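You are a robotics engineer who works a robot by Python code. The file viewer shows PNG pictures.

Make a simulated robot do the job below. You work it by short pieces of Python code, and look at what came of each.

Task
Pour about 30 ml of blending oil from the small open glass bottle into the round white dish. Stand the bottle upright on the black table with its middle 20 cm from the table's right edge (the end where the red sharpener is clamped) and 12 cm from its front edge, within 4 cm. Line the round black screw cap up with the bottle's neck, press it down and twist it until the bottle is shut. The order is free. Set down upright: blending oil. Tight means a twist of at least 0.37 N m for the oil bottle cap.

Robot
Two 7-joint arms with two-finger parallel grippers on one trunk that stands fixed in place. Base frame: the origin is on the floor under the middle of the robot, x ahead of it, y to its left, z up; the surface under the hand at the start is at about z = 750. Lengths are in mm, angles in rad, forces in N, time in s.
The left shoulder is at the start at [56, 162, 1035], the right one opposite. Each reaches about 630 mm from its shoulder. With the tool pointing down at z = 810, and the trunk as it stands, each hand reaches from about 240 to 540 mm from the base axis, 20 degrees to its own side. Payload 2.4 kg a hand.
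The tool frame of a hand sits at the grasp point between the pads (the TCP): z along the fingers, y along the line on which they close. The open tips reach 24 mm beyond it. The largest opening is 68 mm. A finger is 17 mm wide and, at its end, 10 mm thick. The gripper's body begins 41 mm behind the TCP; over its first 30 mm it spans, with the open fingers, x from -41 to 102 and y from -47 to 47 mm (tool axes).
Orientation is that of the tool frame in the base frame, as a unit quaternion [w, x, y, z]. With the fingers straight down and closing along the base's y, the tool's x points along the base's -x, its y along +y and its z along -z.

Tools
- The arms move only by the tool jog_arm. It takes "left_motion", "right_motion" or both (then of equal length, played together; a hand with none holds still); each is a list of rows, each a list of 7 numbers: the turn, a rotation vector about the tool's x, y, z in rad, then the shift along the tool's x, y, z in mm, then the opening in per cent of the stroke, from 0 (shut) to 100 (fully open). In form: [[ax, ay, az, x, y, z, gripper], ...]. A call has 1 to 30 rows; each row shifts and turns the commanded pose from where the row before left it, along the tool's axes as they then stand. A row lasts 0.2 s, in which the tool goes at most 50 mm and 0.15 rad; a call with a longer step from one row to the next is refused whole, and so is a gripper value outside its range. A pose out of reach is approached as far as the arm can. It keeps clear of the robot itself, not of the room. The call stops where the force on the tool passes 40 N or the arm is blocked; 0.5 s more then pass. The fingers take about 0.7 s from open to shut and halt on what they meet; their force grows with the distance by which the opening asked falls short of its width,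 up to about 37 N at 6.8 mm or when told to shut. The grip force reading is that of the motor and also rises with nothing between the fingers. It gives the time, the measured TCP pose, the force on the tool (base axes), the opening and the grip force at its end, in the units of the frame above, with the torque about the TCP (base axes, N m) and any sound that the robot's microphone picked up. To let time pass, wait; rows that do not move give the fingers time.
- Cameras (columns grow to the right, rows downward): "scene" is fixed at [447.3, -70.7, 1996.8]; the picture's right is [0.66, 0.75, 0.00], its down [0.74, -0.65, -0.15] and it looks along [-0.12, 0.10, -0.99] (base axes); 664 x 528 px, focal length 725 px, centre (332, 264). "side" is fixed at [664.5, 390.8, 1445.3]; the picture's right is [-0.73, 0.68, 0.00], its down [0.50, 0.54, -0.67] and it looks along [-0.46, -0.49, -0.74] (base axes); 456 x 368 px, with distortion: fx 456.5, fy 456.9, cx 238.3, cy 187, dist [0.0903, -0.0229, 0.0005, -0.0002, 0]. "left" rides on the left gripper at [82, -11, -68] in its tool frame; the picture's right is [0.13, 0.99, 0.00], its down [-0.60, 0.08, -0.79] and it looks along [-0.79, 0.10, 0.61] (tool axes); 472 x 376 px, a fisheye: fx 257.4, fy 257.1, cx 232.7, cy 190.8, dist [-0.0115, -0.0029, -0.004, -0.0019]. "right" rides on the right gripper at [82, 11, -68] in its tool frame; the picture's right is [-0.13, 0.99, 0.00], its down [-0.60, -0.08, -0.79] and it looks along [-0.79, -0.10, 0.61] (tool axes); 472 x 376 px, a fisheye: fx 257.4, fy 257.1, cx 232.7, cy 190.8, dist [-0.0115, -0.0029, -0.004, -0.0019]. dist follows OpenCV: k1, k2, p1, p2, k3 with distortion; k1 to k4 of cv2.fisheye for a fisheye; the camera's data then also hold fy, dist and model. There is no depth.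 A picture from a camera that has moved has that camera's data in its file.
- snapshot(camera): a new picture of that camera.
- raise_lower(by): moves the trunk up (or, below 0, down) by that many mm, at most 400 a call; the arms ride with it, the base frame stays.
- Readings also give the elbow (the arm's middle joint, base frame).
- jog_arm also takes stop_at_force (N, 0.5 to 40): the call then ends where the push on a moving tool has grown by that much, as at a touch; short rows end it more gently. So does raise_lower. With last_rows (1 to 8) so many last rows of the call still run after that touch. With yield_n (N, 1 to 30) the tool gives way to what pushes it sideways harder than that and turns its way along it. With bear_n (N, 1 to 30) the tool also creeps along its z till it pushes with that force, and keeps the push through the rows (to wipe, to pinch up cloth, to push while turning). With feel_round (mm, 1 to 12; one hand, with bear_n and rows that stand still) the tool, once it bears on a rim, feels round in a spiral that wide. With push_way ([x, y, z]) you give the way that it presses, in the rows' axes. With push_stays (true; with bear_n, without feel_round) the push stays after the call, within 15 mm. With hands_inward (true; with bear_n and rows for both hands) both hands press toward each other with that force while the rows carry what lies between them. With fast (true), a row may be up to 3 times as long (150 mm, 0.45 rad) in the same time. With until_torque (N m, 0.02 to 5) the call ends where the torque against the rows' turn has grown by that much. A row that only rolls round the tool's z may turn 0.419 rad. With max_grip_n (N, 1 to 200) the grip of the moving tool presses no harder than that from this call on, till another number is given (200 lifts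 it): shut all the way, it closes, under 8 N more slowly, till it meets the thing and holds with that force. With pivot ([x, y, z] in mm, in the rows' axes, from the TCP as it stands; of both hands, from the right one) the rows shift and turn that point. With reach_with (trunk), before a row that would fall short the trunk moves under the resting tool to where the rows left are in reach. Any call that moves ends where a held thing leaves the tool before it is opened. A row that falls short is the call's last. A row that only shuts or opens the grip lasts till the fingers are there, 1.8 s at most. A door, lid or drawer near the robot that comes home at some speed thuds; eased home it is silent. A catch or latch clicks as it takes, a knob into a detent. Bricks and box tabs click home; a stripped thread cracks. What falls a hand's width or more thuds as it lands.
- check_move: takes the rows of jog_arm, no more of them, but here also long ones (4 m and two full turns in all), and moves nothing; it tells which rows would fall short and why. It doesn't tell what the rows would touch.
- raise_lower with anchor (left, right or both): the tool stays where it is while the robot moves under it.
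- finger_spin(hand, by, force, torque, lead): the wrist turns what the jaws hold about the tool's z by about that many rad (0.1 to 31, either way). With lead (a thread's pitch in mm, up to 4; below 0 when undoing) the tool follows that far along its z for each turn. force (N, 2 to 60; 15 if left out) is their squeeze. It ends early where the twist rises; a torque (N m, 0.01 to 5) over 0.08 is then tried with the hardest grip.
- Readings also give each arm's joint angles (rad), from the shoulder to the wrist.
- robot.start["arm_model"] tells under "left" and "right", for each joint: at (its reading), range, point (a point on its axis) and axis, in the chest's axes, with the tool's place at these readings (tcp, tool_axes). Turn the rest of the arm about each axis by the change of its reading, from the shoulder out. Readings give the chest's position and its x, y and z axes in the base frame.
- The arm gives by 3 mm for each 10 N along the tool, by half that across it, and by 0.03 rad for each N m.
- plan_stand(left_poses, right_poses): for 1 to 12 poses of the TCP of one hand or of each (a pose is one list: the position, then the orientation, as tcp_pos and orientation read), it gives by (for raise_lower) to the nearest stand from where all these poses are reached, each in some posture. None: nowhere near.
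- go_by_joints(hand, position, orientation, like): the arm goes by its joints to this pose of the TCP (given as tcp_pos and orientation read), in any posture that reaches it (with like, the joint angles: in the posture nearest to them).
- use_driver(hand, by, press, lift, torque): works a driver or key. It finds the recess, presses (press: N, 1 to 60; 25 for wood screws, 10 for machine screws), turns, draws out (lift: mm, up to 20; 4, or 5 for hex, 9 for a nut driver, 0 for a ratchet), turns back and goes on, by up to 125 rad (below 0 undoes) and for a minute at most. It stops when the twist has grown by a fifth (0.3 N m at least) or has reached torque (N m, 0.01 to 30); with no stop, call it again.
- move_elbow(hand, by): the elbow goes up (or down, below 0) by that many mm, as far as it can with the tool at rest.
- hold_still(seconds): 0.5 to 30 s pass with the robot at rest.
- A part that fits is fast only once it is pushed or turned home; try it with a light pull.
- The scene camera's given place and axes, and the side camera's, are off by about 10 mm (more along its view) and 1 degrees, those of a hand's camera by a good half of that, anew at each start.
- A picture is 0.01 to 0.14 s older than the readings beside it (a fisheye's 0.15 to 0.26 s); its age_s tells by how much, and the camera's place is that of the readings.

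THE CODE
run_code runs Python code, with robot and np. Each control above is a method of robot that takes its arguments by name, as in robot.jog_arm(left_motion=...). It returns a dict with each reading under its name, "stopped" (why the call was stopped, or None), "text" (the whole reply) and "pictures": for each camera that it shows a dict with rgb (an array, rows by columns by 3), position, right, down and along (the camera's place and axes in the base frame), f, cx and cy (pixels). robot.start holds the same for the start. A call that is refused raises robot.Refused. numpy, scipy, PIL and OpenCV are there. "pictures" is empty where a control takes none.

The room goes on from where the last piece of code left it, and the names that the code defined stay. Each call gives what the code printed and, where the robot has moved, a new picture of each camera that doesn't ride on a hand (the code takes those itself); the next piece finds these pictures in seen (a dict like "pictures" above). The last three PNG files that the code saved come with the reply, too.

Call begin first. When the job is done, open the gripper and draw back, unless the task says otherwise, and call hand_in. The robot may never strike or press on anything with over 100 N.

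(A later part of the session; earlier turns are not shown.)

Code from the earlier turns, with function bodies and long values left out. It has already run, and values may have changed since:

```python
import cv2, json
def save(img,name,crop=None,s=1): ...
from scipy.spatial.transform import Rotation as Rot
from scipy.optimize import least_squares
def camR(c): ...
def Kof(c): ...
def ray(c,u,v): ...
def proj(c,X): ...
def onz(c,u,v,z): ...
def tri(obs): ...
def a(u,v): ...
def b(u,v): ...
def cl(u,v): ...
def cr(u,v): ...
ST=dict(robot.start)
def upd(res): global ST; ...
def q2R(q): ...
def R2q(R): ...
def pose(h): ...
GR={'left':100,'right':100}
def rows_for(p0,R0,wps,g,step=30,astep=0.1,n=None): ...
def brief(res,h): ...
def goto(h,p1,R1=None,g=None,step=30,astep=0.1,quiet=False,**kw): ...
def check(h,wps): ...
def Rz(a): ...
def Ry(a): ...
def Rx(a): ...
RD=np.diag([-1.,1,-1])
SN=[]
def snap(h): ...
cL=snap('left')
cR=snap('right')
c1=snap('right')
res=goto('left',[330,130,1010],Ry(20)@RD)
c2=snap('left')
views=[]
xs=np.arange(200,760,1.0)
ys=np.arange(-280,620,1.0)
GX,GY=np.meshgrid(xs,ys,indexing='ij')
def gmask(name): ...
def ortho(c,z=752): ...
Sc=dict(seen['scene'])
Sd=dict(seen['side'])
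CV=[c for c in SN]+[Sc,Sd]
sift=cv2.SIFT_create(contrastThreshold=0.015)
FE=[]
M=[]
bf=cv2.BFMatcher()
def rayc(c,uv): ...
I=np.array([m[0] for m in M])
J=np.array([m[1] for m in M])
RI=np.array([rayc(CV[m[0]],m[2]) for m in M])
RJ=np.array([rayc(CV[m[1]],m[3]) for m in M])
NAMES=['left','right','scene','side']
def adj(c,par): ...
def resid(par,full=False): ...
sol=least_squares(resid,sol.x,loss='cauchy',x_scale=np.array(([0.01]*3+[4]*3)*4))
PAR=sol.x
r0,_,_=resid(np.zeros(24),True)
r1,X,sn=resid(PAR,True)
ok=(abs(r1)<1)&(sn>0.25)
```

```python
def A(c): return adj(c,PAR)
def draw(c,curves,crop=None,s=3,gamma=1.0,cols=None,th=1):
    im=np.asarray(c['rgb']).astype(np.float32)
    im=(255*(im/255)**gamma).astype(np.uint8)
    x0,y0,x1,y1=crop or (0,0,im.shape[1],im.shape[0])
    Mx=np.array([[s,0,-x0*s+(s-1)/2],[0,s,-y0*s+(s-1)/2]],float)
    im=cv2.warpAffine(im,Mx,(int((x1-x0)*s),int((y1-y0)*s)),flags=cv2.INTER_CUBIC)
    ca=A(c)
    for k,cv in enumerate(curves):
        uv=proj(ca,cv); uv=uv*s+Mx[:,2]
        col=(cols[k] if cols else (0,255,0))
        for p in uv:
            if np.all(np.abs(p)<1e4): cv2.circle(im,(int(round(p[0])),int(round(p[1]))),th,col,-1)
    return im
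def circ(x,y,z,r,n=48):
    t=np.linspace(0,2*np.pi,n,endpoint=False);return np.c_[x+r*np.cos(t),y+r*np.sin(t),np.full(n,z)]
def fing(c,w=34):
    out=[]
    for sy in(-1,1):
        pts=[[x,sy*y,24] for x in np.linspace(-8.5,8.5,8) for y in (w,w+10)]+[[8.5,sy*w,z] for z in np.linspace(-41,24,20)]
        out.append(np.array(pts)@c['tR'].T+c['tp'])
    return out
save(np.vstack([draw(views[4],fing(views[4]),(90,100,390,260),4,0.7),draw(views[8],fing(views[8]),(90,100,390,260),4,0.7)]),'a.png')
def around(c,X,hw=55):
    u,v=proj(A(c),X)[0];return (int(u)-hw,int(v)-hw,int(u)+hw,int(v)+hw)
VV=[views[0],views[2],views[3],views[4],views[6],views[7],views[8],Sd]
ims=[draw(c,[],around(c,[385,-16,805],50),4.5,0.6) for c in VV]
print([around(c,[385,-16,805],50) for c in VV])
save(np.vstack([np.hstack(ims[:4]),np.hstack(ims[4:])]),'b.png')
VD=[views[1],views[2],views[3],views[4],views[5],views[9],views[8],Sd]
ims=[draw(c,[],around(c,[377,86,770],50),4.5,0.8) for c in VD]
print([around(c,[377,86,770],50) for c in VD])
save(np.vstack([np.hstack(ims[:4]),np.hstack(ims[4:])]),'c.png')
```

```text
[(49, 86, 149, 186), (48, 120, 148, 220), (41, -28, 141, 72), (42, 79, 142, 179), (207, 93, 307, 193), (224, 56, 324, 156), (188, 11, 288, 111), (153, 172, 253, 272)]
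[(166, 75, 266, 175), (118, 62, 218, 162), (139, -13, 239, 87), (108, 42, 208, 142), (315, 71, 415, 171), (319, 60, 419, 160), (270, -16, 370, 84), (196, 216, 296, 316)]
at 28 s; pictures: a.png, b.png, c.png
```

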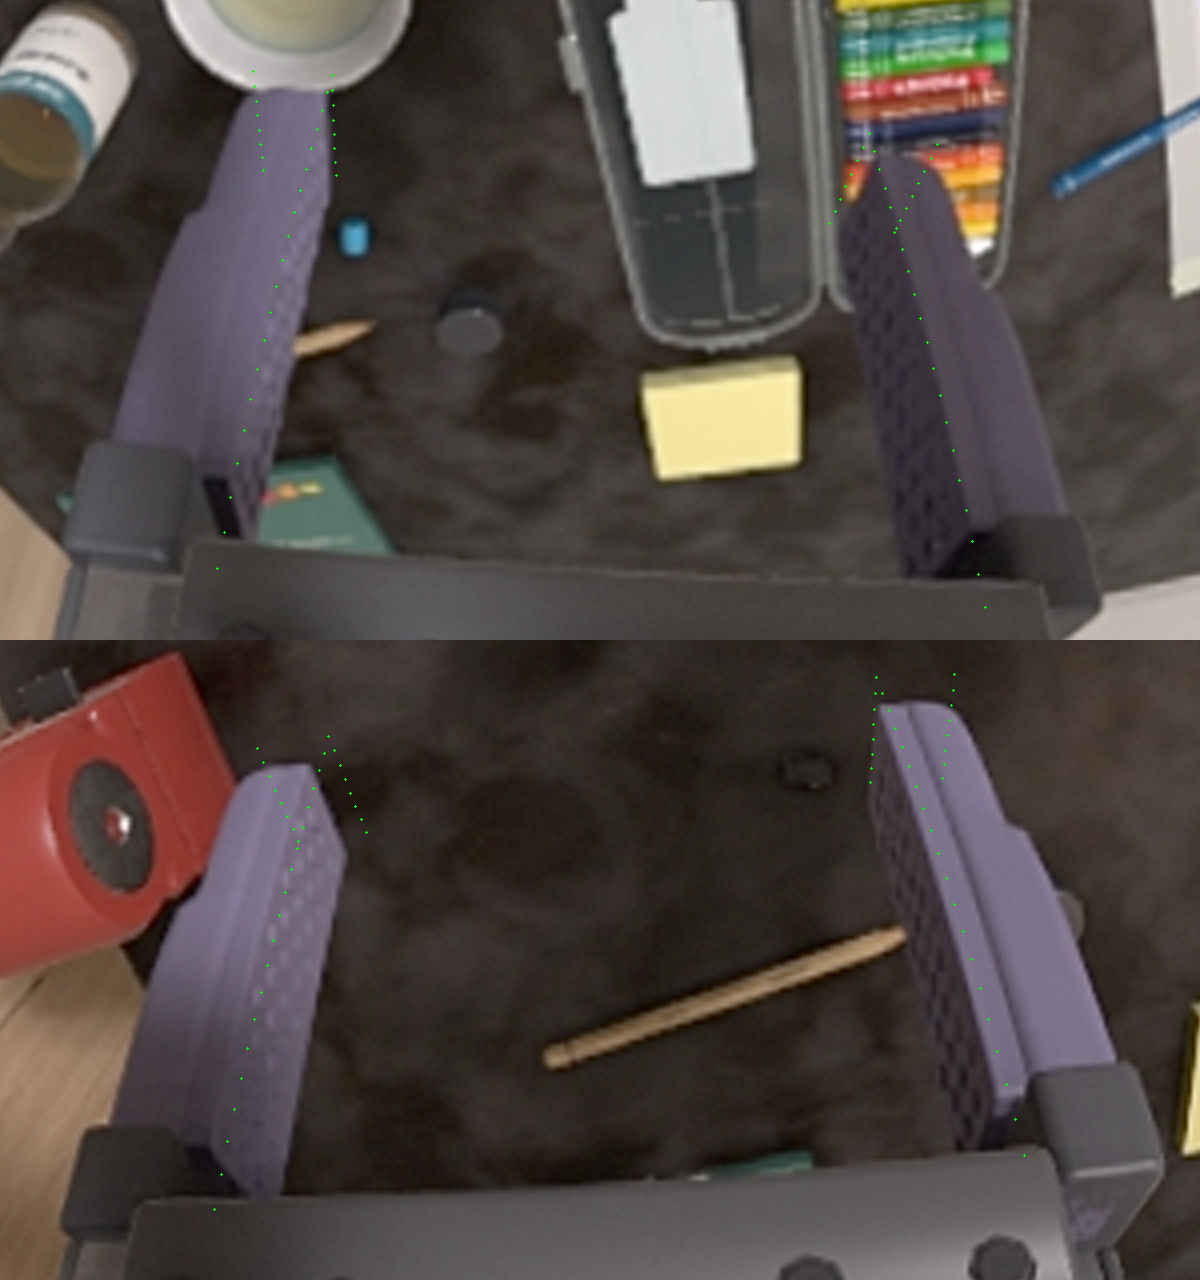

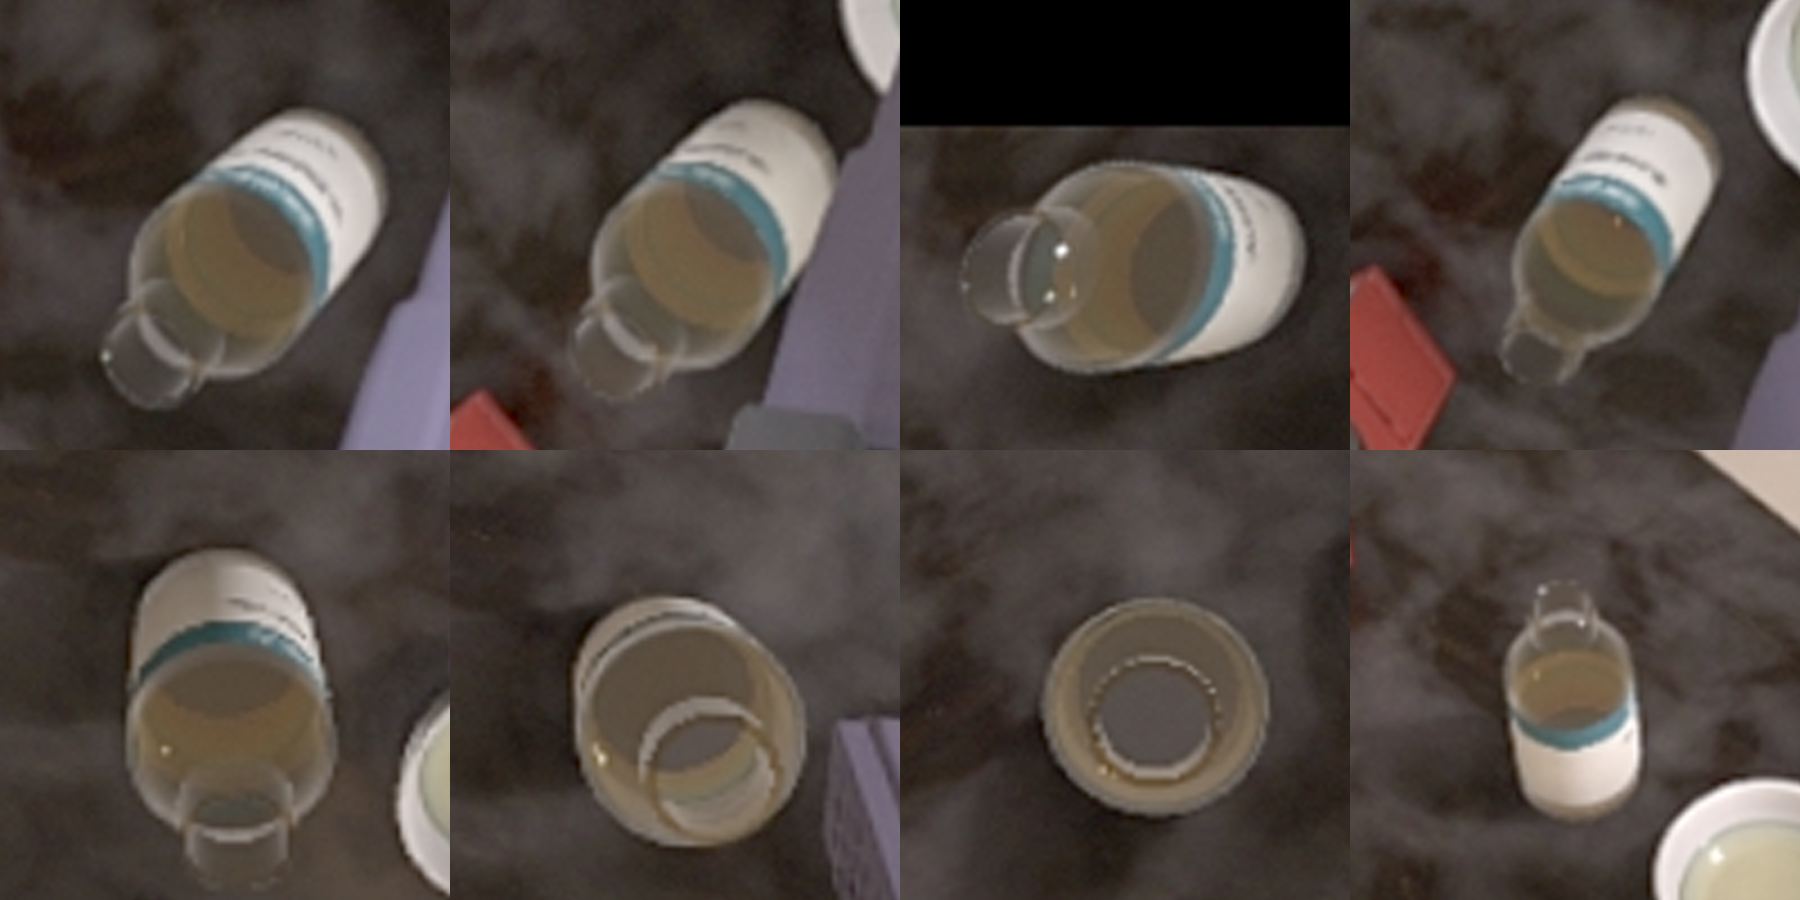

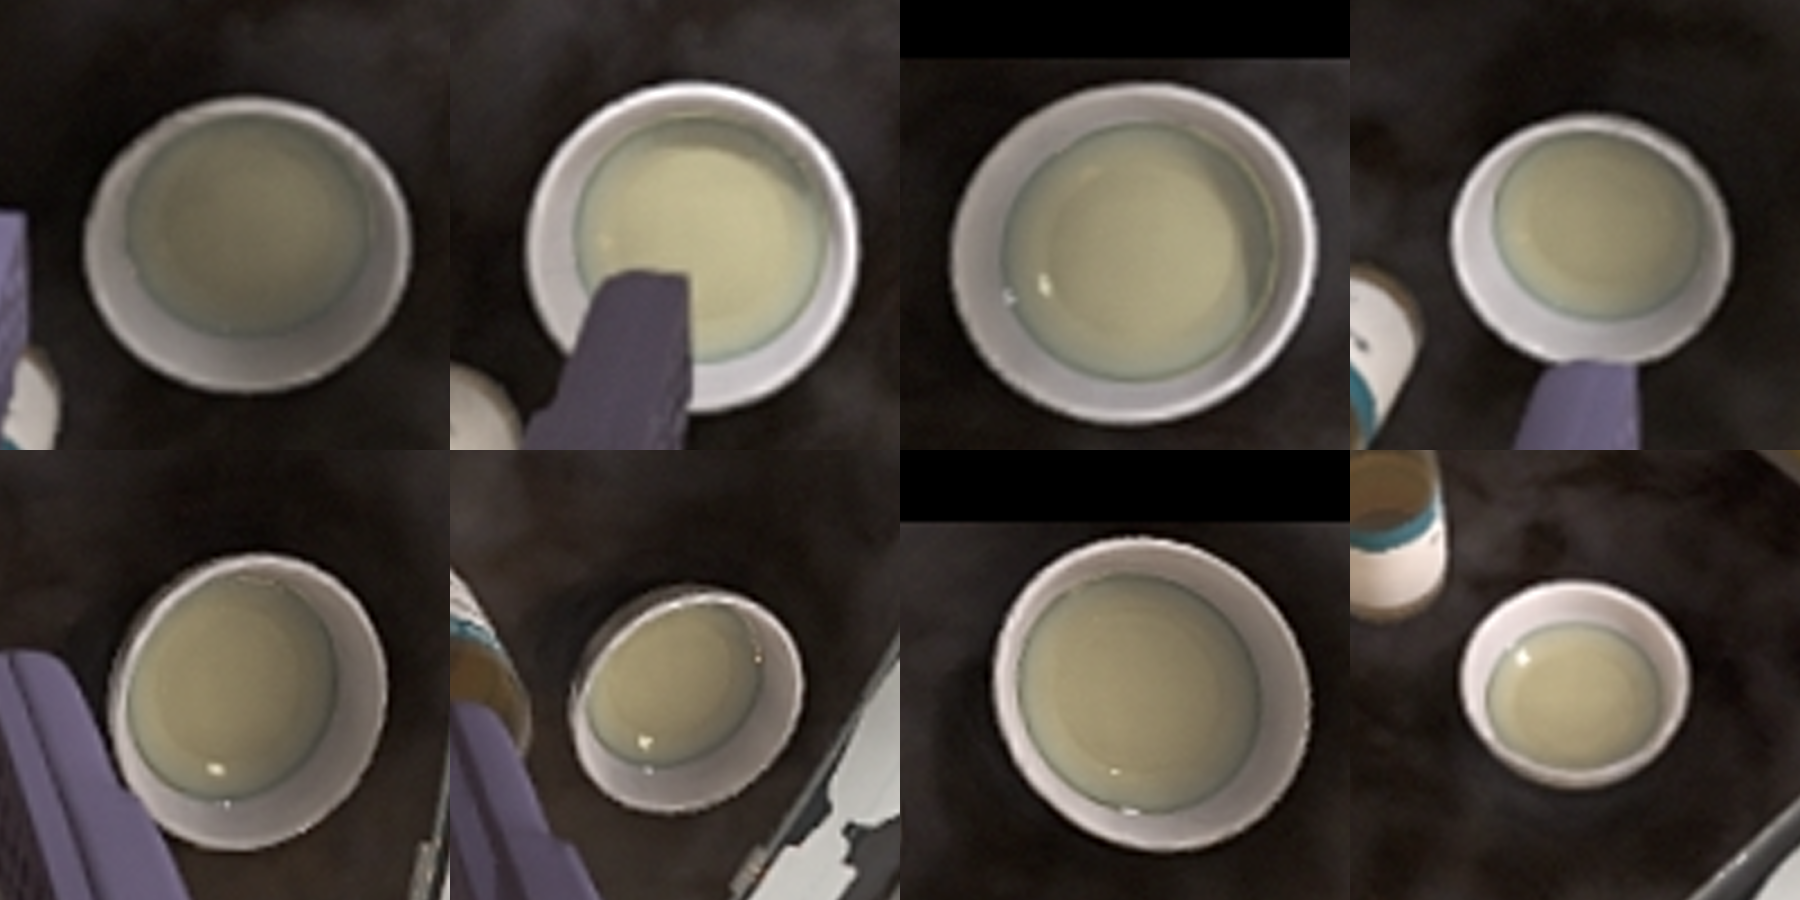

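```python
from scipy.ndimage import map_coordinates, gaussian_filter1d
def fitpts(obs,x0,fix={}):
    # obs: list of (cam,u,v); circle x,y,z,r horizontal
    cs=[(A(c),u,v) for c,u,v in obs]
    def full(p):
        p=np.array(p,float).copy()
        for k,v in fix.items(): p[k]=v
        return p
    def f(p):
        p=full(p);out=[];cache={}
        for (c0,_,_),(c,u,v) in zip(obs,cs):
            if id(c0) not in cache: cache[id(c0)]=proj(c,circ(*p,n=180))
            uv=cache[id(c0)];i=np.argmin(((uv-[u,v])**2).sum(1));t=uv[(i+1)%180]-uv[i-1];t/=np.linalg.norm(t)
            d=np.array([u,v])-uv[i];out.append(d[0]*t[1]-d[1]*t[0])
        return np.array(out)
    s=least_squares(f,x0,loss='soft_l1',f_scale=0.4,diff_step=1e-4)
    return full(s.x),np.sqrt(np.mean(s.fun**2))
def edges(c,p,chan,pol,w=3,n=36,minc=4):
    ca=A(c);im=np.asarray(c['rgb']).astype(float)@np.array(chan,float)
    uv=proj(ca,circ(*p,n=n));cen=uv.mean(0);out=[]
    m=gmask(c['name']) if c['name'] in('left','right') else np.ones(im.shape)
    for i in range(n):
        t=uv[(i+1)%n]-uv[i-1];nn=np.array([t[1],-t[0]]);nn/=np.linalg.norm(nn)
        if nn@(uv[i]-cen)<0:nn=-nn
        if not(3<uv[i][0]<im.shape[1]-4 and 3<uv[i][1]<im.shape[0]-4) or not m[int(uv[i][1]),int(uv[i][0])]:continue
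        s=np.arange(-w-1,w+1,0.1);P=uv[i]+s[:,None]*nn
        g=gaussian_filter1d(map_coordinates(im,[P[:,1],P[:,0]],order=1),5,order=1)*10*pol
        k=np.argmax(g[10:-10])+10
        if g[k]>minc: out.append((c,P[k][0],P[k][1]))
    return out
def autofit(cs,p,chan,pol,ws=(5,3,2),fix={},**kw):
    for w in ws:
        obs=sum([edges(c,p,chan,pol,w,**kw) for c in cs],[])
        p,e=fitpts(obs,p,fix)
    return p,e,len(obs)
rim=autofit(VD[:7],[379,92,780,40],[.33,.33,.33],-1,(7,4,2));print('rim',rim)
st=autofit(VD[:7],[379,92,762,32],[0,0,1],1,(5,3,2));print('patch',st)
ob=[]
cr_=[(49, 86), (48, 120), (41, -28), (42, 79), (207, 93), (224, 56), (188, 11), (153, 172)]
def vb(k,u,v): return (VV[k],cr_[k][0]+(u%450-1.75)/4.5,cr_[k][1]+(v%450-1.75)/4.5)
mouth=fitpts([vb(0,104,356),vb(0,160,408),vb(0,125,398),vb(1,570,350),vb(1,620,400),vb(2,962,285),vb(2,1005,323),vb(2,1020,212),vb(3,1502,345),vb(3,1545,383),vb(4,187,850),vb(4,235,890),vb(4,288,850),vb(5,648,780),vb(5,780,770),vb(5,715,843),vb(5,715,713),vb(6,1092,720),vb(6,1222,720),vb(6,1155,658),vb(6,1155,787)],[388,-10,863,11]);print('mouth',mouth)
lab=autofit(VV[:5],[388,-10,812,24],[1,0,-1],1,(3,),minc=6);print(lab)
ims=[draw(c,[circ(*rim[0]),circ(*st[0])],around(c,[377,86,770],50),4.5,0.8) for c in VD]
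save(np.vstack([np.hstack(ims[:4]),np.hstack(ims[4:])]),'c.png')
mx,my=mouth[0][:2]
ims=[draw(c,[circ(*mouth[0]),circ(mx,my,751,24),circ(mx,my,812,24),circ(mx,my,835,24)],around(c,[385,-16,805],50),4.5,0.6,cols=[(0,255,0),(255,0,0),(255,255,0),(0,255,255)]) for c in VV]
save(np.vstack([np.hstack(ims[:4]),np.hstack(ims[4:])]),'b.png')
print('corner',tri([(A(c2),22/2-.25,72/2-.25),(A(c1),(1219-944)/2-.25,68/2-.25),(A(Sd),191,142)]))
for p in [(181,377),(228,301),(380,177),(589,0),(248,462),(302,527)]: print(p,onz(A(Sc),*p,751))
for p in [(191,142),(270,203),(456,352),(155,159),(0,252)]: print(p,onz(A(Sd),*p,751))
print('cap',tri([(A(c),u,v) for c,u,v in [(Sc,)+a(746,569)[1:],(Sd,)+b(159,760)[1:],(cL,)+cl(309,162)[1:],(cR,)+cr(1237,156)[1:]]]))
```

```text
rim (array([381.686,  89.161, 781.287,  42.576]), np.float64(0.6159095304199039), 229)
patch (array([381.584,  89.966, 765.962,  34.956]), np.float64(0.9979944232617328), 228)
mouth (array([392.084, -10.887, 863.214,  11.805]), np.float64(0.999806857309825))
(array([392.283, -11.37 , 803.526,  23.633]), np.float64(0.6195731767531013), 61)
corner (array([ 230.284, -248.998,  749.13 ]), [array([ 0.7, -0.2]), array([ 0.4, -0.5]), array([-0.7, -0.7])])
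(181, 377) [ 281.241 -249.551  751.   ]
(228, 301) [ 232.817 -105.483  751.   ]
(380, 177) [238.338 245.158 751.   ]
(589, 0) [237.023 778.693 751.   ]
(248, 462) [ 464.644 -253.504  751.   ]
(302, 527) [ 603.272 -252.984  751.   ]
(191, 142) [ 231.805 -244.58   751.   ]
(270, 203) [232.089   4.553 751.   ]
(456, 352) [240.401 403.718 751.   ]
(155, 159) [ 323.322 -256.549  751.   ]
(0, 252) [ 666.831 -254.141  751.   ]
cap (array([571.474,  97.047, 765.433]), [array([-0.1,  0.1]), array([-0.1, -0. ]), array([0.1, 0.3]), array([ 0. , -0.2])])
at 28 s; pictures: c.png, b.png
```

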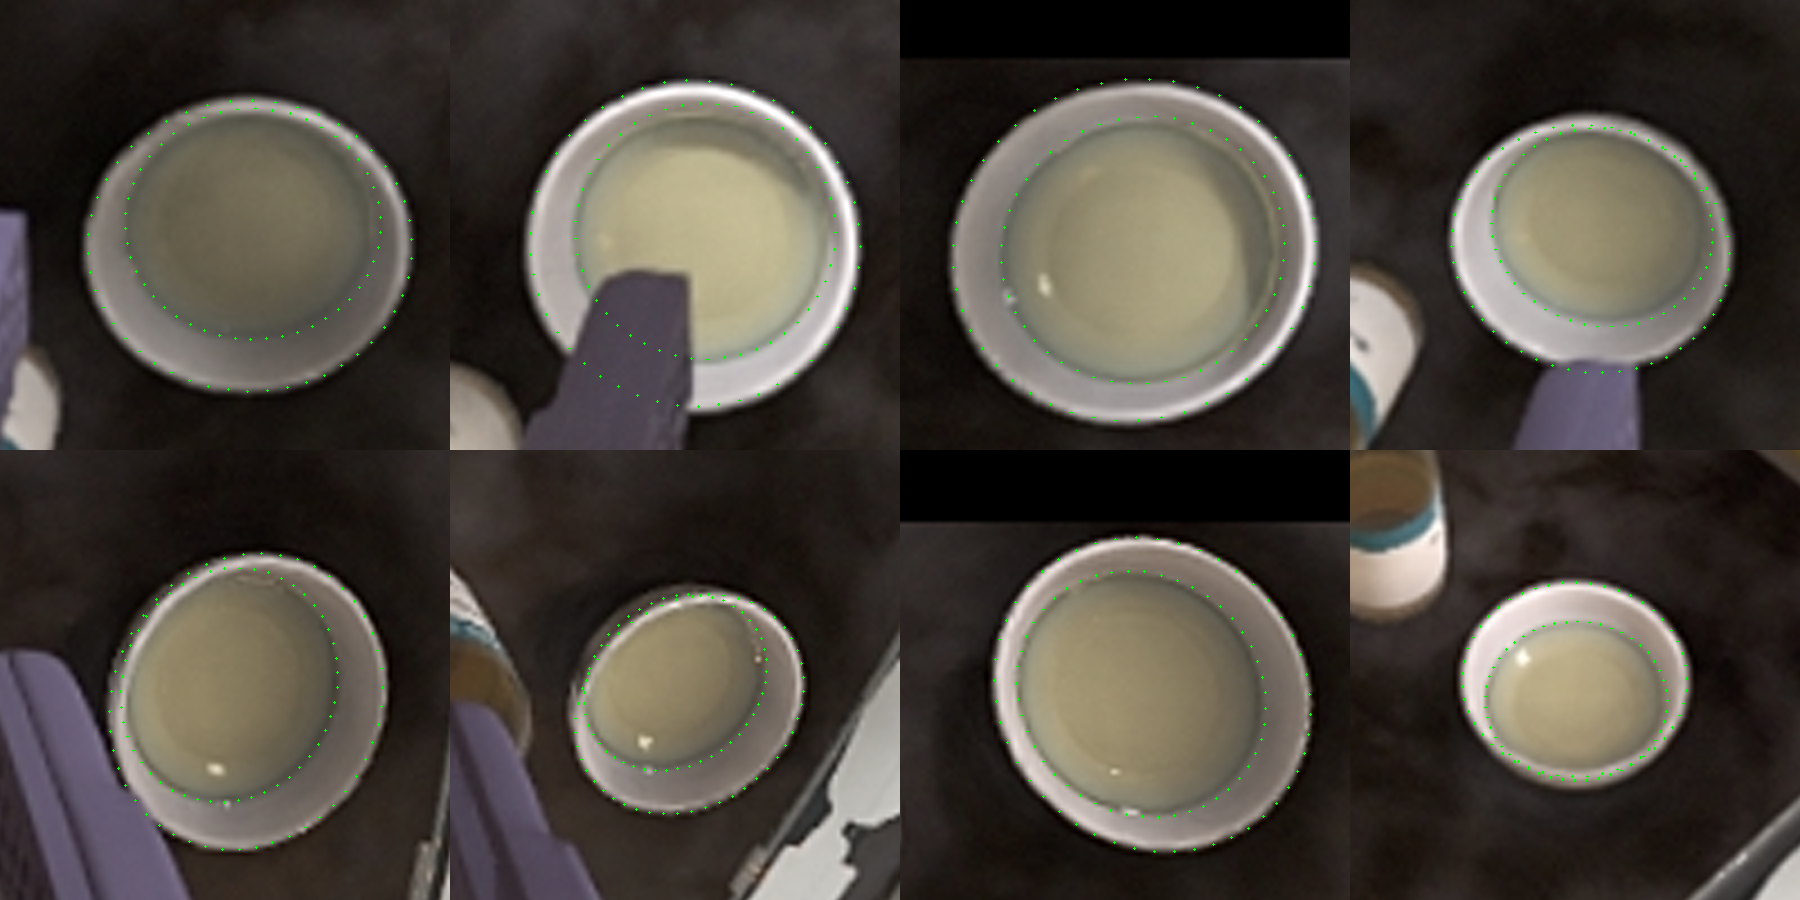

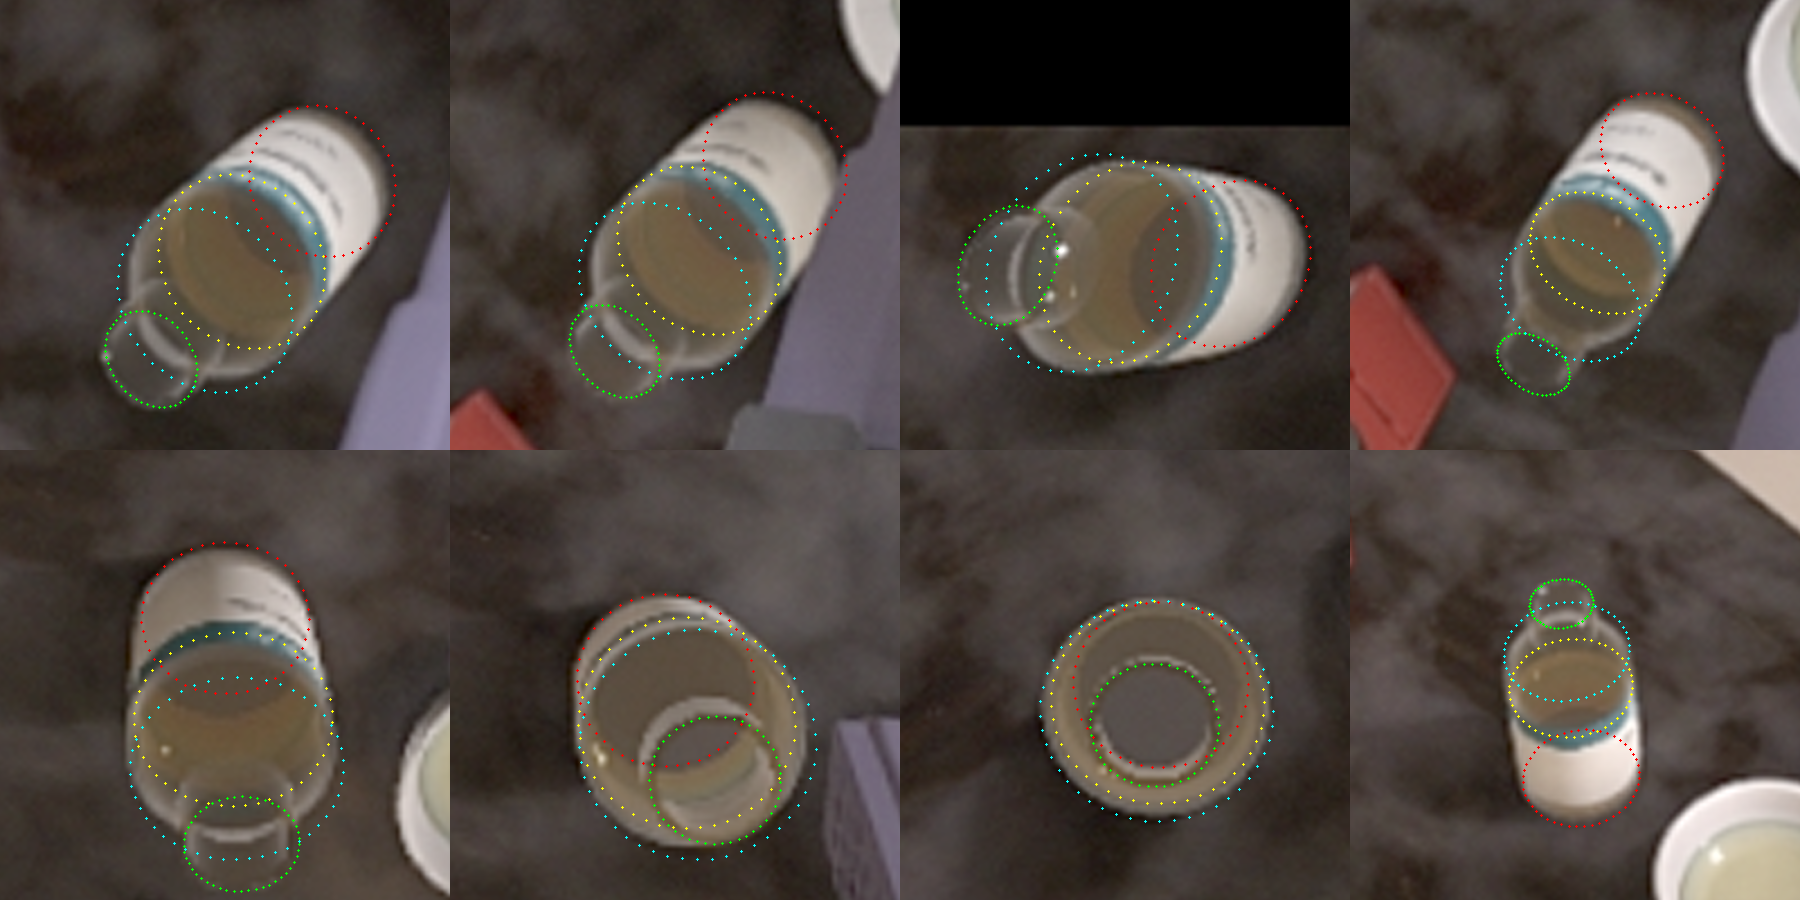

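```python
CMD={}
def cmdpose(h): return CMD.get(h) or pose(h)
def goto(h,p1,R1=None,g=None,step=30,astep=0.1,quiet=False,via=[],**kw):
    p,R=cmdpose(h)
    if R1 is None:R1=R
    if g is not None: GR[h]=g
    rows=rows_for(p,R,list(via)+[(p1,R1)],GR[h],step,astep)
    for i in range(0,len(rows),30):
        res=upd(robot.jog_arm(**{h+'_motion':rows[i:i+30]},**kw))
        if res['stopped']: print(res['text']);break
    p,R=pose(h)
    CMD[h]=(np.array(p1,float),R1)
    if res['stopped'] or np.linalg.norm(p-np.array(p1))>6: CMD.pop(h); print('CMD reset')
    if not quiet:
        brief(res,h); print('   err',p-np.array(p1),Rot.from_matrix(R@R1.T).as_rotvec(),'joints',res[h+'_joint angles'])
    return res
def hold(t=0.5): return upd(robot.hold_still(seconds=t))
B0=np.array([392.,-11,0]); DI=np.array([381.7,89.2,0])
def dirv(a): return np.array([np.cos(np.radians(a)),np.sin(np.radians(a)),0])
Z=np.array([0,0,1.])
Rl=Rz(-55)@Ry(-28)@RD
pl=B0-75*dirv(-55)+Z*845
check('left',[(pl+Z*100,Rl),(pl,Rl)])
goto('left',pl+Z*100,Rl)
goto('left',pl,Rl,step=20); hold()
v1=snap('left')
save(draw(v1,[],None,3,0.6),'a.png')
```

```text
every row is in reach
left t 30.7 pos [349.0, 50.3, 944.6] q [0.214, 0.447, 0.862, -0.11] F [1.1, -1.2, 0.0] T [0.04, 0.01, -0.02] w 68.2 gf 0.1 stop None
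   err [ 0.018 -0.136 -0.4  ] [0.003 0.    0.004] joints [2.187, 0.829, -1.831, 2.208, 1.674, -1.012, 0.431]
left t 32.2 pos [350.1, 50.4, 845.3] q [0.214, 0.447, 0.862, -0.11] F [1.0, -0.4, 0.0] T [0.0, -0.02, -0.02] w 68.2 gf 0.1 stop None
   err [ 1.118 -0.036  0.3  ] [0.003 0.    0.004] joints [1.895, 0.798, -1.99, 2.217, 1.215, -0.838, 0.588]
at 33 s; pictures: scene, side, a.png
```

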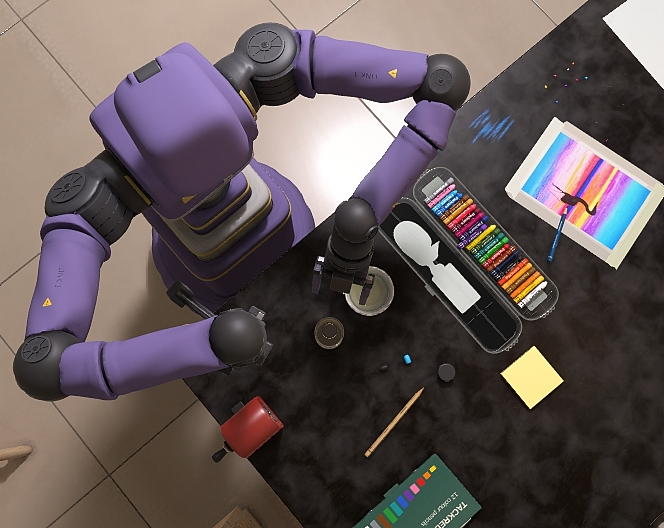

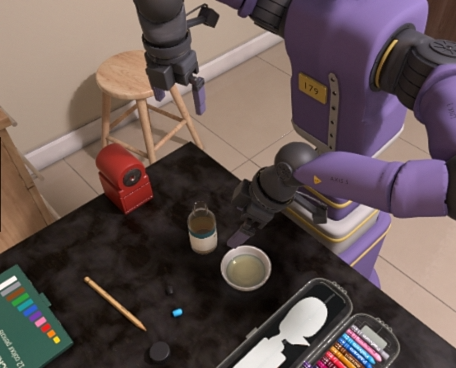

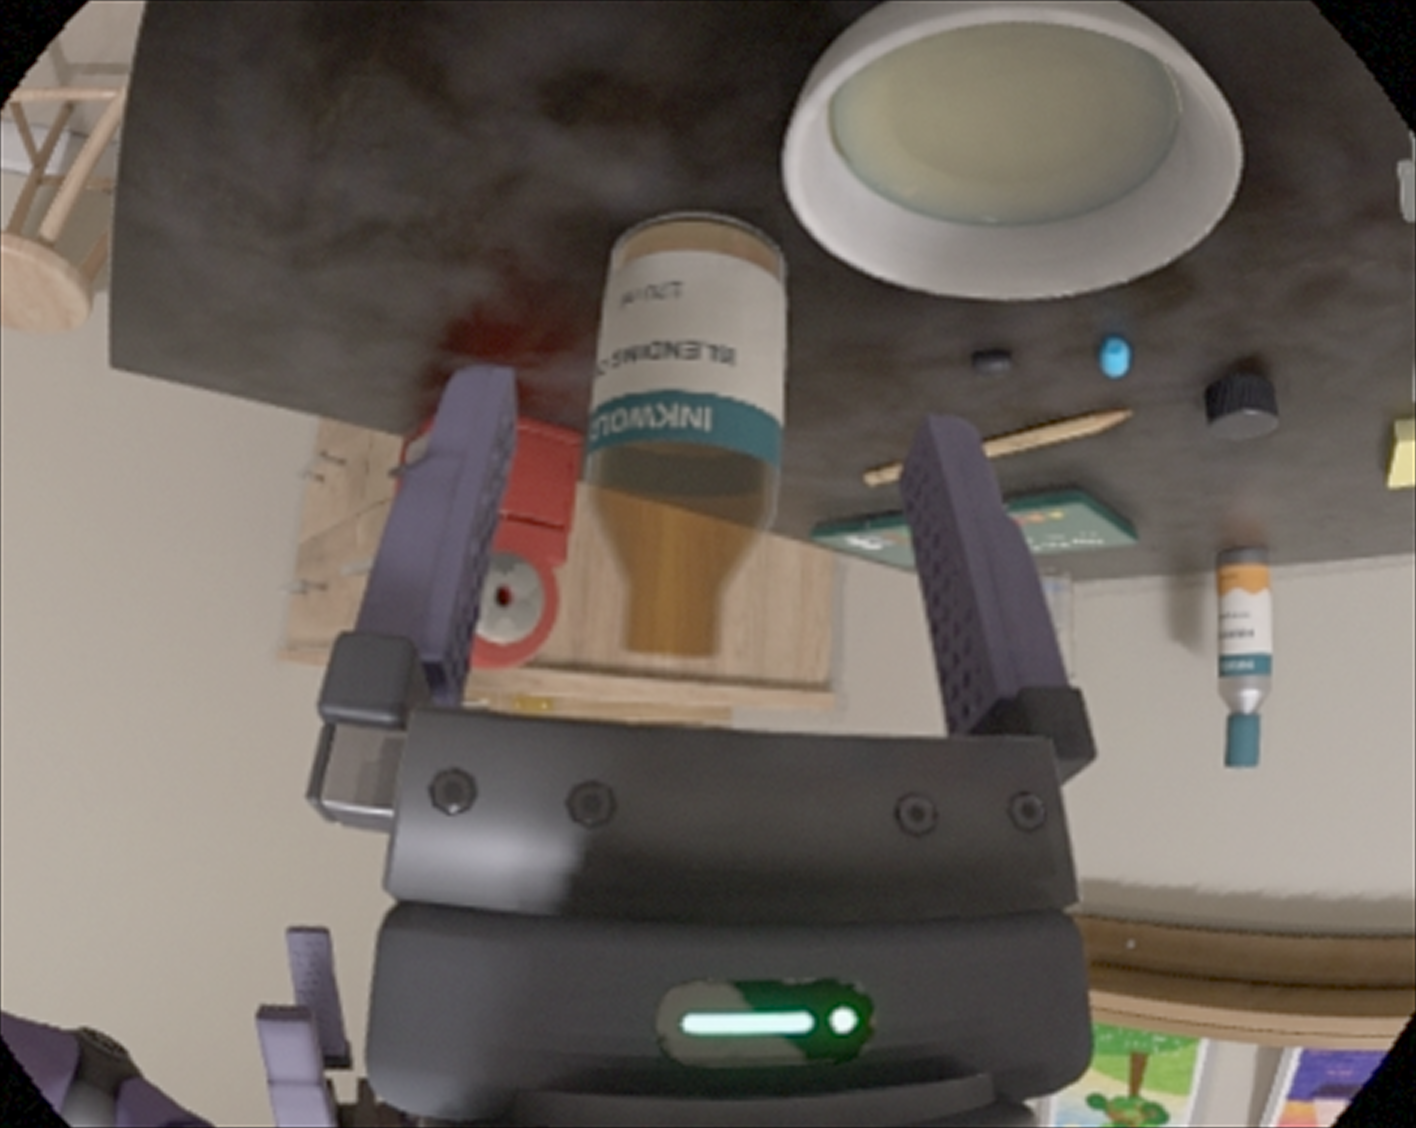

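```python
def rect(c,cen,w=40,z0=740,z1=875,s=7,gamma=0.7,grid=True,az=None):
    ca=A(c);d=np.array(cen[:2])-ca['position'][:2];d/=np.linalg.norm(d)
    if az is not None: d=dirv(az)[:2]
    e=np.array([d[1],-d[0],0])
    us=np.arange(-w,w,1/s);zs=np.arange(z1,z0,-1/s);U,ZZ=np.meshgrid(us,zs)
    X=np.array([cen[0],cen[1],0])+U[...,None]*e+ZZ[...,None]*Z
    uv=proj(ca,X.reshape(-1,3)).reshape(U.shape+(2,)).astype(np.float32)
    im=cv2.remap((255*(np.asarray(c['rgb'])/255.)**gamma).astype(np.uint8),uv[...,0],uv[...,1],cv2.INTER_CUBIC)
    if grid:
        for z in range(int(np.ceil(z0/10)*10),int(z1),10):
            y=int((z1-z)*s);cv2.line(im,(0,y),(25,y),(0,255,0),1);cv2.putText(im,str(z),(28,y+4),0,0.45,(0,255,0),1)
            for u in range(-int(w)//10*10,int(w)+1,10): cv2.circle(im,(int((u+w)*s),y),1,(0,255,0),-1)
    return im
goto('left',B0-50*dirv(-55)+Z*880,Rz(-55)@Ry(-15)@RD,step=15);hold();v2=snap('left')
goto('left',B0-30*dirv(-55)+Z*915,Rz(-55)@Ry(5)@RD,step=15);hold();v3=snap('left')
save(rect(v1,B0,s=8),'a.png')
save(np.hstack([draw(v,[],around(v,B0+Z*810,80),5.5,0.55)[::-1,::-1] for v in (v2,v3)]),'b.png')
save(np.hstack([draw(v,[],None,2,0.6) for v in (v2,v3)]),'c.png')
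```

```text
left t 33.7 pos [363.9, 29.6, 881.6] q [0.118, 0.458, 0.879, -0.061] F [0.0, -0.2, 0.2] T [0.01, 0.02, -0.01] w 68.2 gf 0.0 stop None
   err [ 0.579 -0.358  1.6  ] [-0.003 -0.003 -0.001] joints [2.018, 0.571, -1.906, 1.991, 1.62, -1.073, 0.438]
left t 35.5 pos [375.1, 14.0, 913.9] q [-0.037, 0.462, 0.886, 0.019] F [-0.2, -0.4, 0.1] T [0.0, 0.02, -0.03] w 68.2 gf 0.2 stop None
   err [ 0.307  0.425 -1.1  ] [-0.004 -0.002 -0.001] joints [2.065, 0.267, -1.857, 1.578, 1.932, -1.468, 0.265]
at 36 s; pictures: scene, side, a.png, b.png, c.png
```

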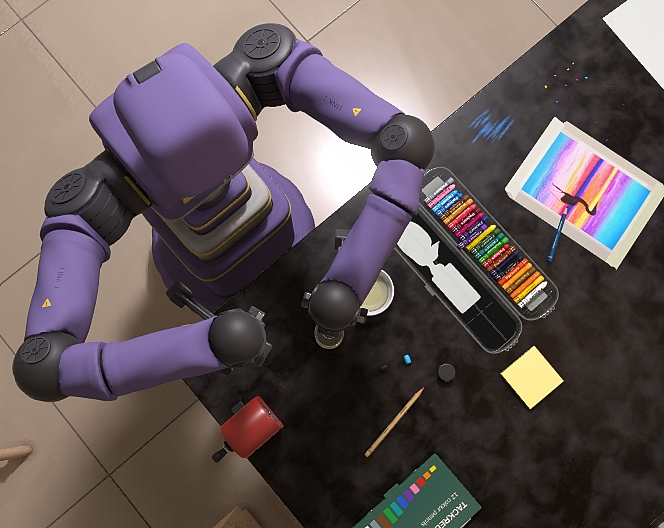

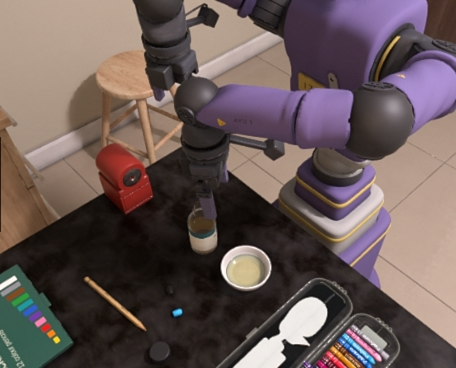

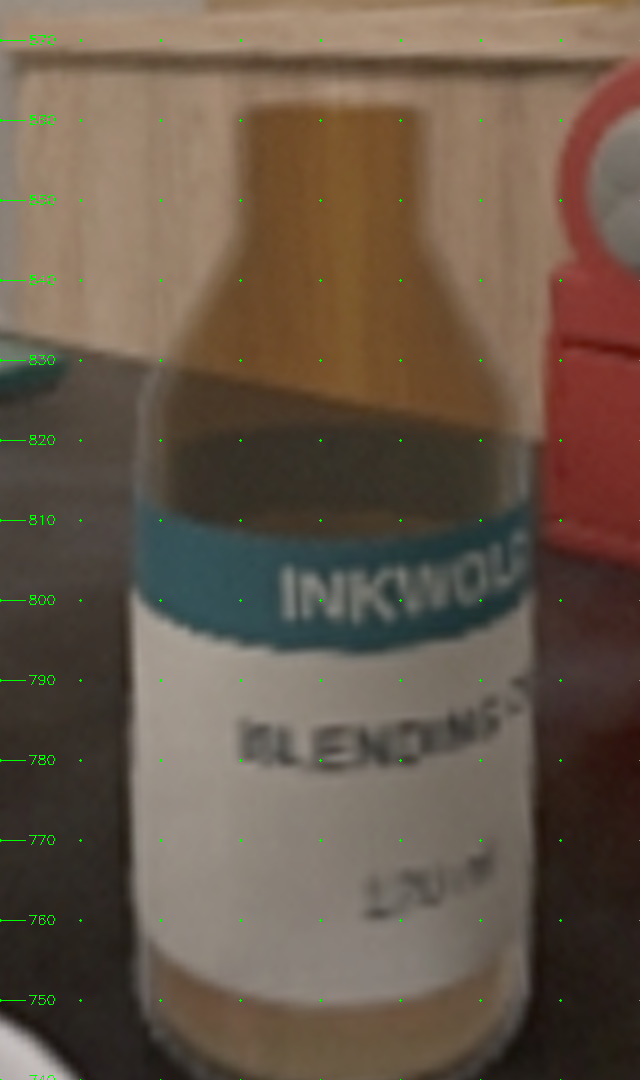

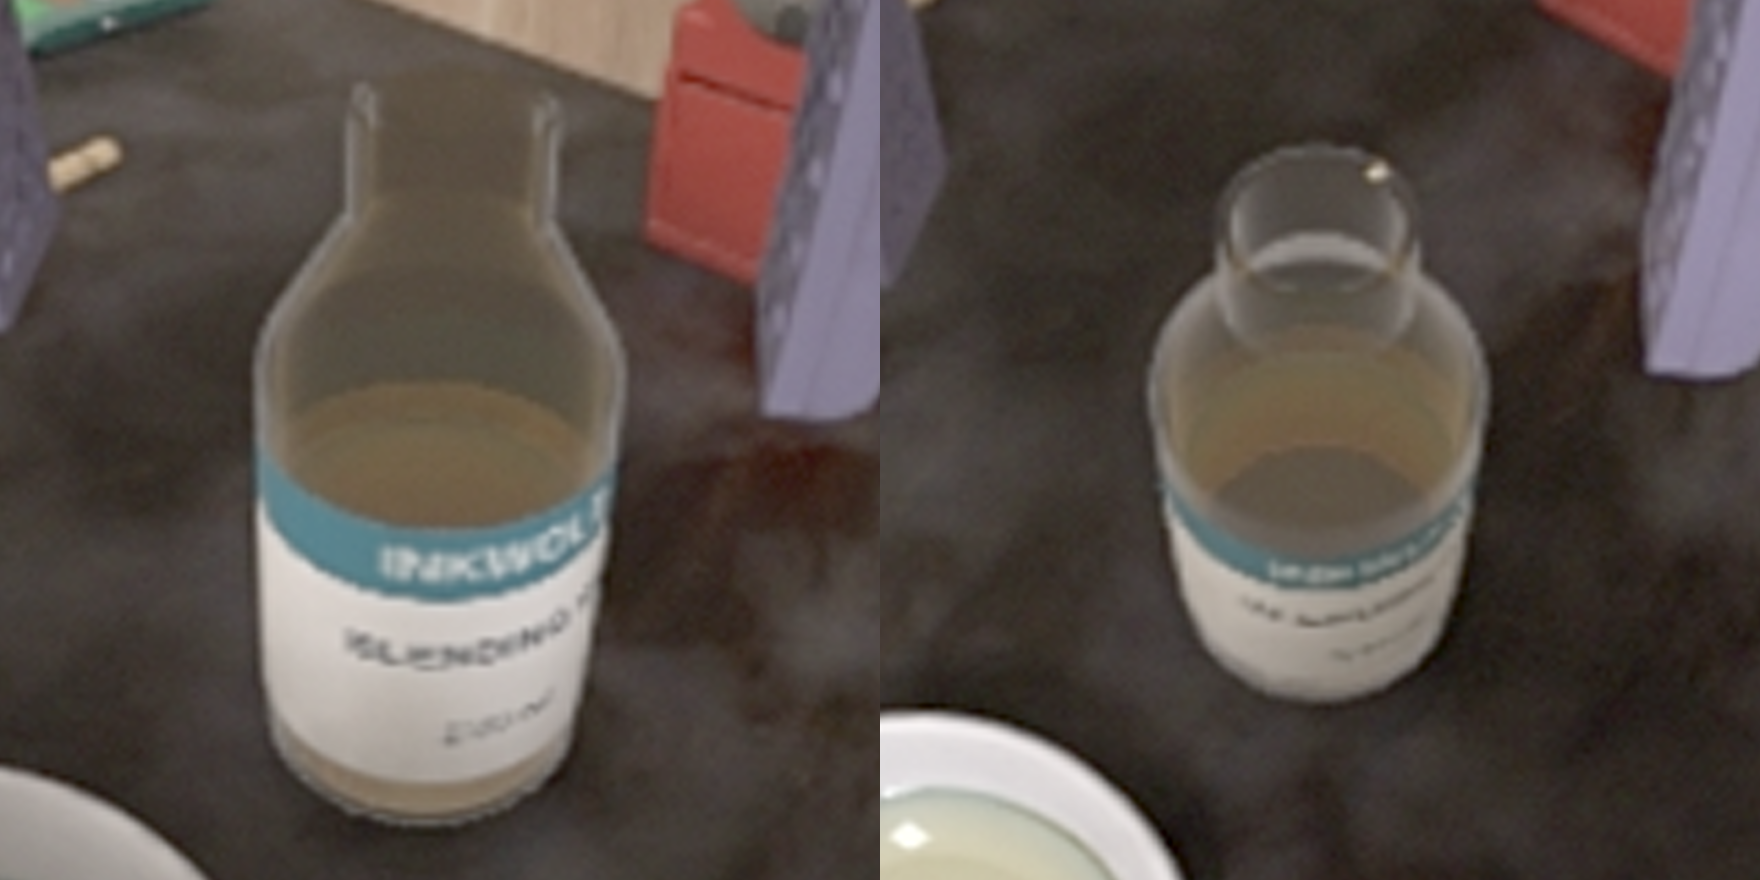

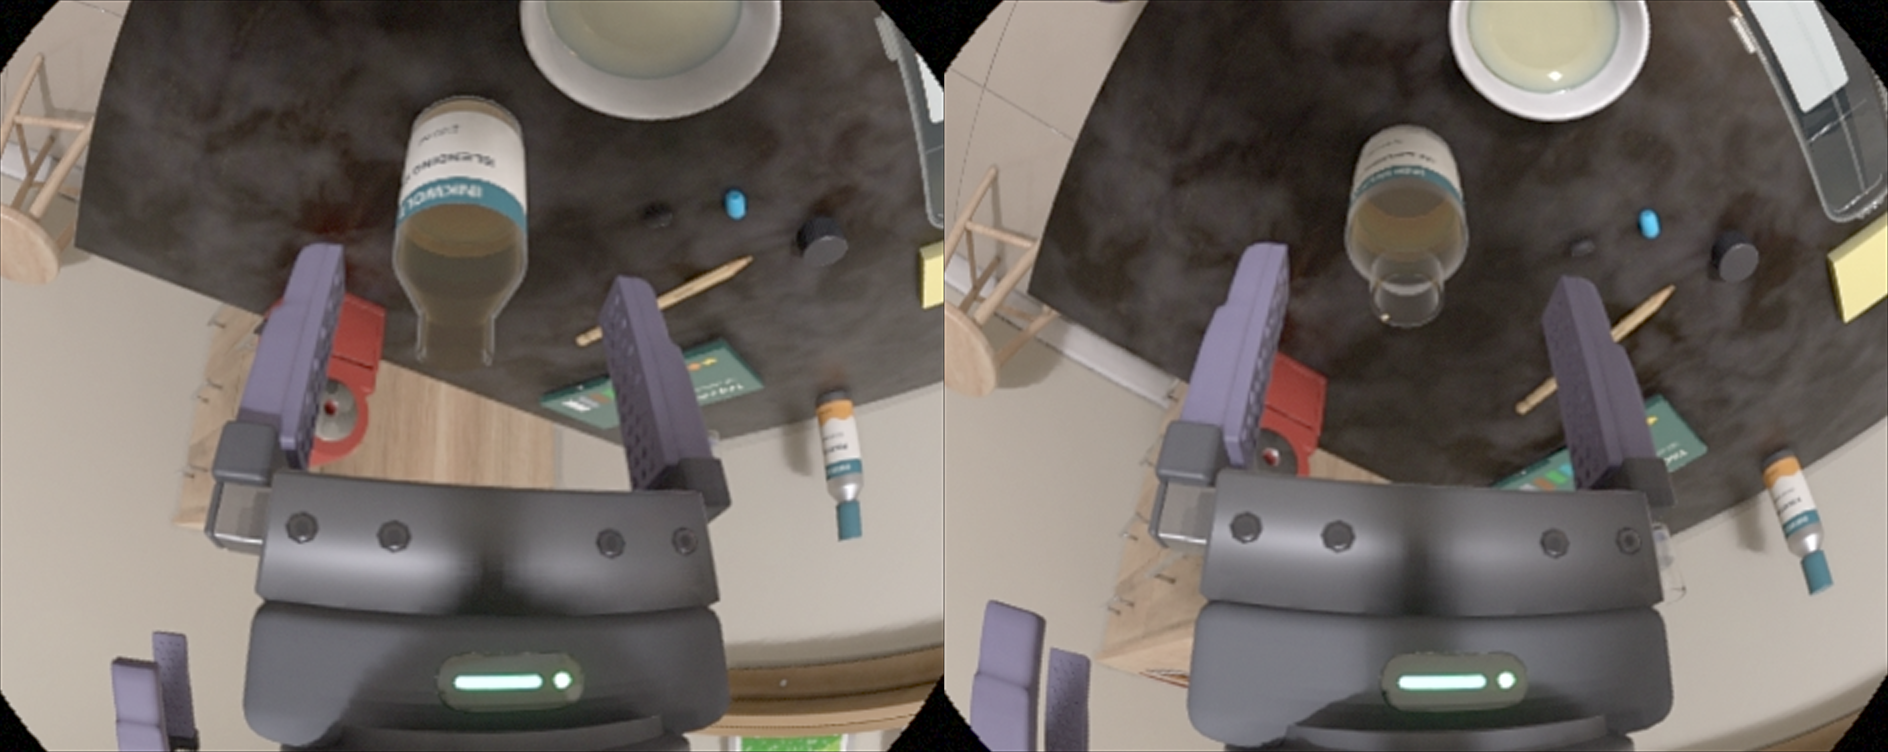

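```python
def enh(c,crop,s=10,lo=None,hi=None,curves=[],flip=True,blur=0.6):
    im=np.asarray(c['rgb']).astype(np.float32)
    if blur: im=cv2.GaussianBlur(im,(0,0),blur)
    x0,y0,x1,y1=crop
    sub=im[max(y0,0):y1,max(x0,0):x1]
    l_=np.percentile(sub,2,axis=(0,1)) if lo is None else np.array(lo); h_=np.percentile(sub,85,axis=(0,1)) if hi is None else np.array(hi)
    c2=dict(c);c2['rgb']=np.clip((im-l_)/(h_-l_)*255,0,255)
    o=draw(c2,curves,crop,s,cols=[(0,255,0),(255,0,0),(0,255,255),(255,0,255),(255,255,0),(0,0,255)])
    return o[::-1,::-1].copy() if flip else o
# bottle centre from the label's silhouette and its teal/white boundary
labA=autofit([v1,v2,v3,views[0],views[2],views[3],views[6]],[392,-11.4,803.5,24.5],[1,0,-1],1,(2,1.5),minc=8);print(labA)
bx,by=labA[0][:2]
ims=[]
for v in (v2,v3):
    cp=around(v,[bx,by,800],42)
    ims.append(np.vstack([enh(v,cp,9,lo=(20,12,5),hi=(75,60,35)),enh(v,cp,9,lo=(20,12,5),hi=(75,60,35),curves=[circ(bx,by,796,22.3),circ(bx,by,803.5,24.5),circ(bx,by,753,22.3)])]))
    print(cp)
save(np.hstack(ims),'a.png')
rim2=autofit([v1,v2,v3],rim[0],[.33,.33,.33],-1,(3,2));print('rim',rim2)
st2=autofit([v1,v2,v3],st[0],[0,0,1],1,(4,3,2));print('patch',st2)
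save(np.vstack([draw(v1,[],(250,0,425,110),8,0.8)[::-1,::-1],draw(v1,[circ(*rim2[0]),circ(*st2[0])],(250,0,425,110),8,0.8)[::-1,::-1]]),'b.png')
```

```text
(array([392.351, -11.266, 802.669,  23.774]), np.float64(0.8754785778554526), 97)
(189, 66, 273, 150)
(189, 63, 273, 147)
rim (array([380.221,  89.59 , 780.567,  42.691]), np.float64(0.5537998722858072), 76)
patch (array([380.533,  89.337, 766.09 ,  34.374]), np.float64(0.7204031847911688), 65)
at 36 s; pictures: a.png, b.png
```

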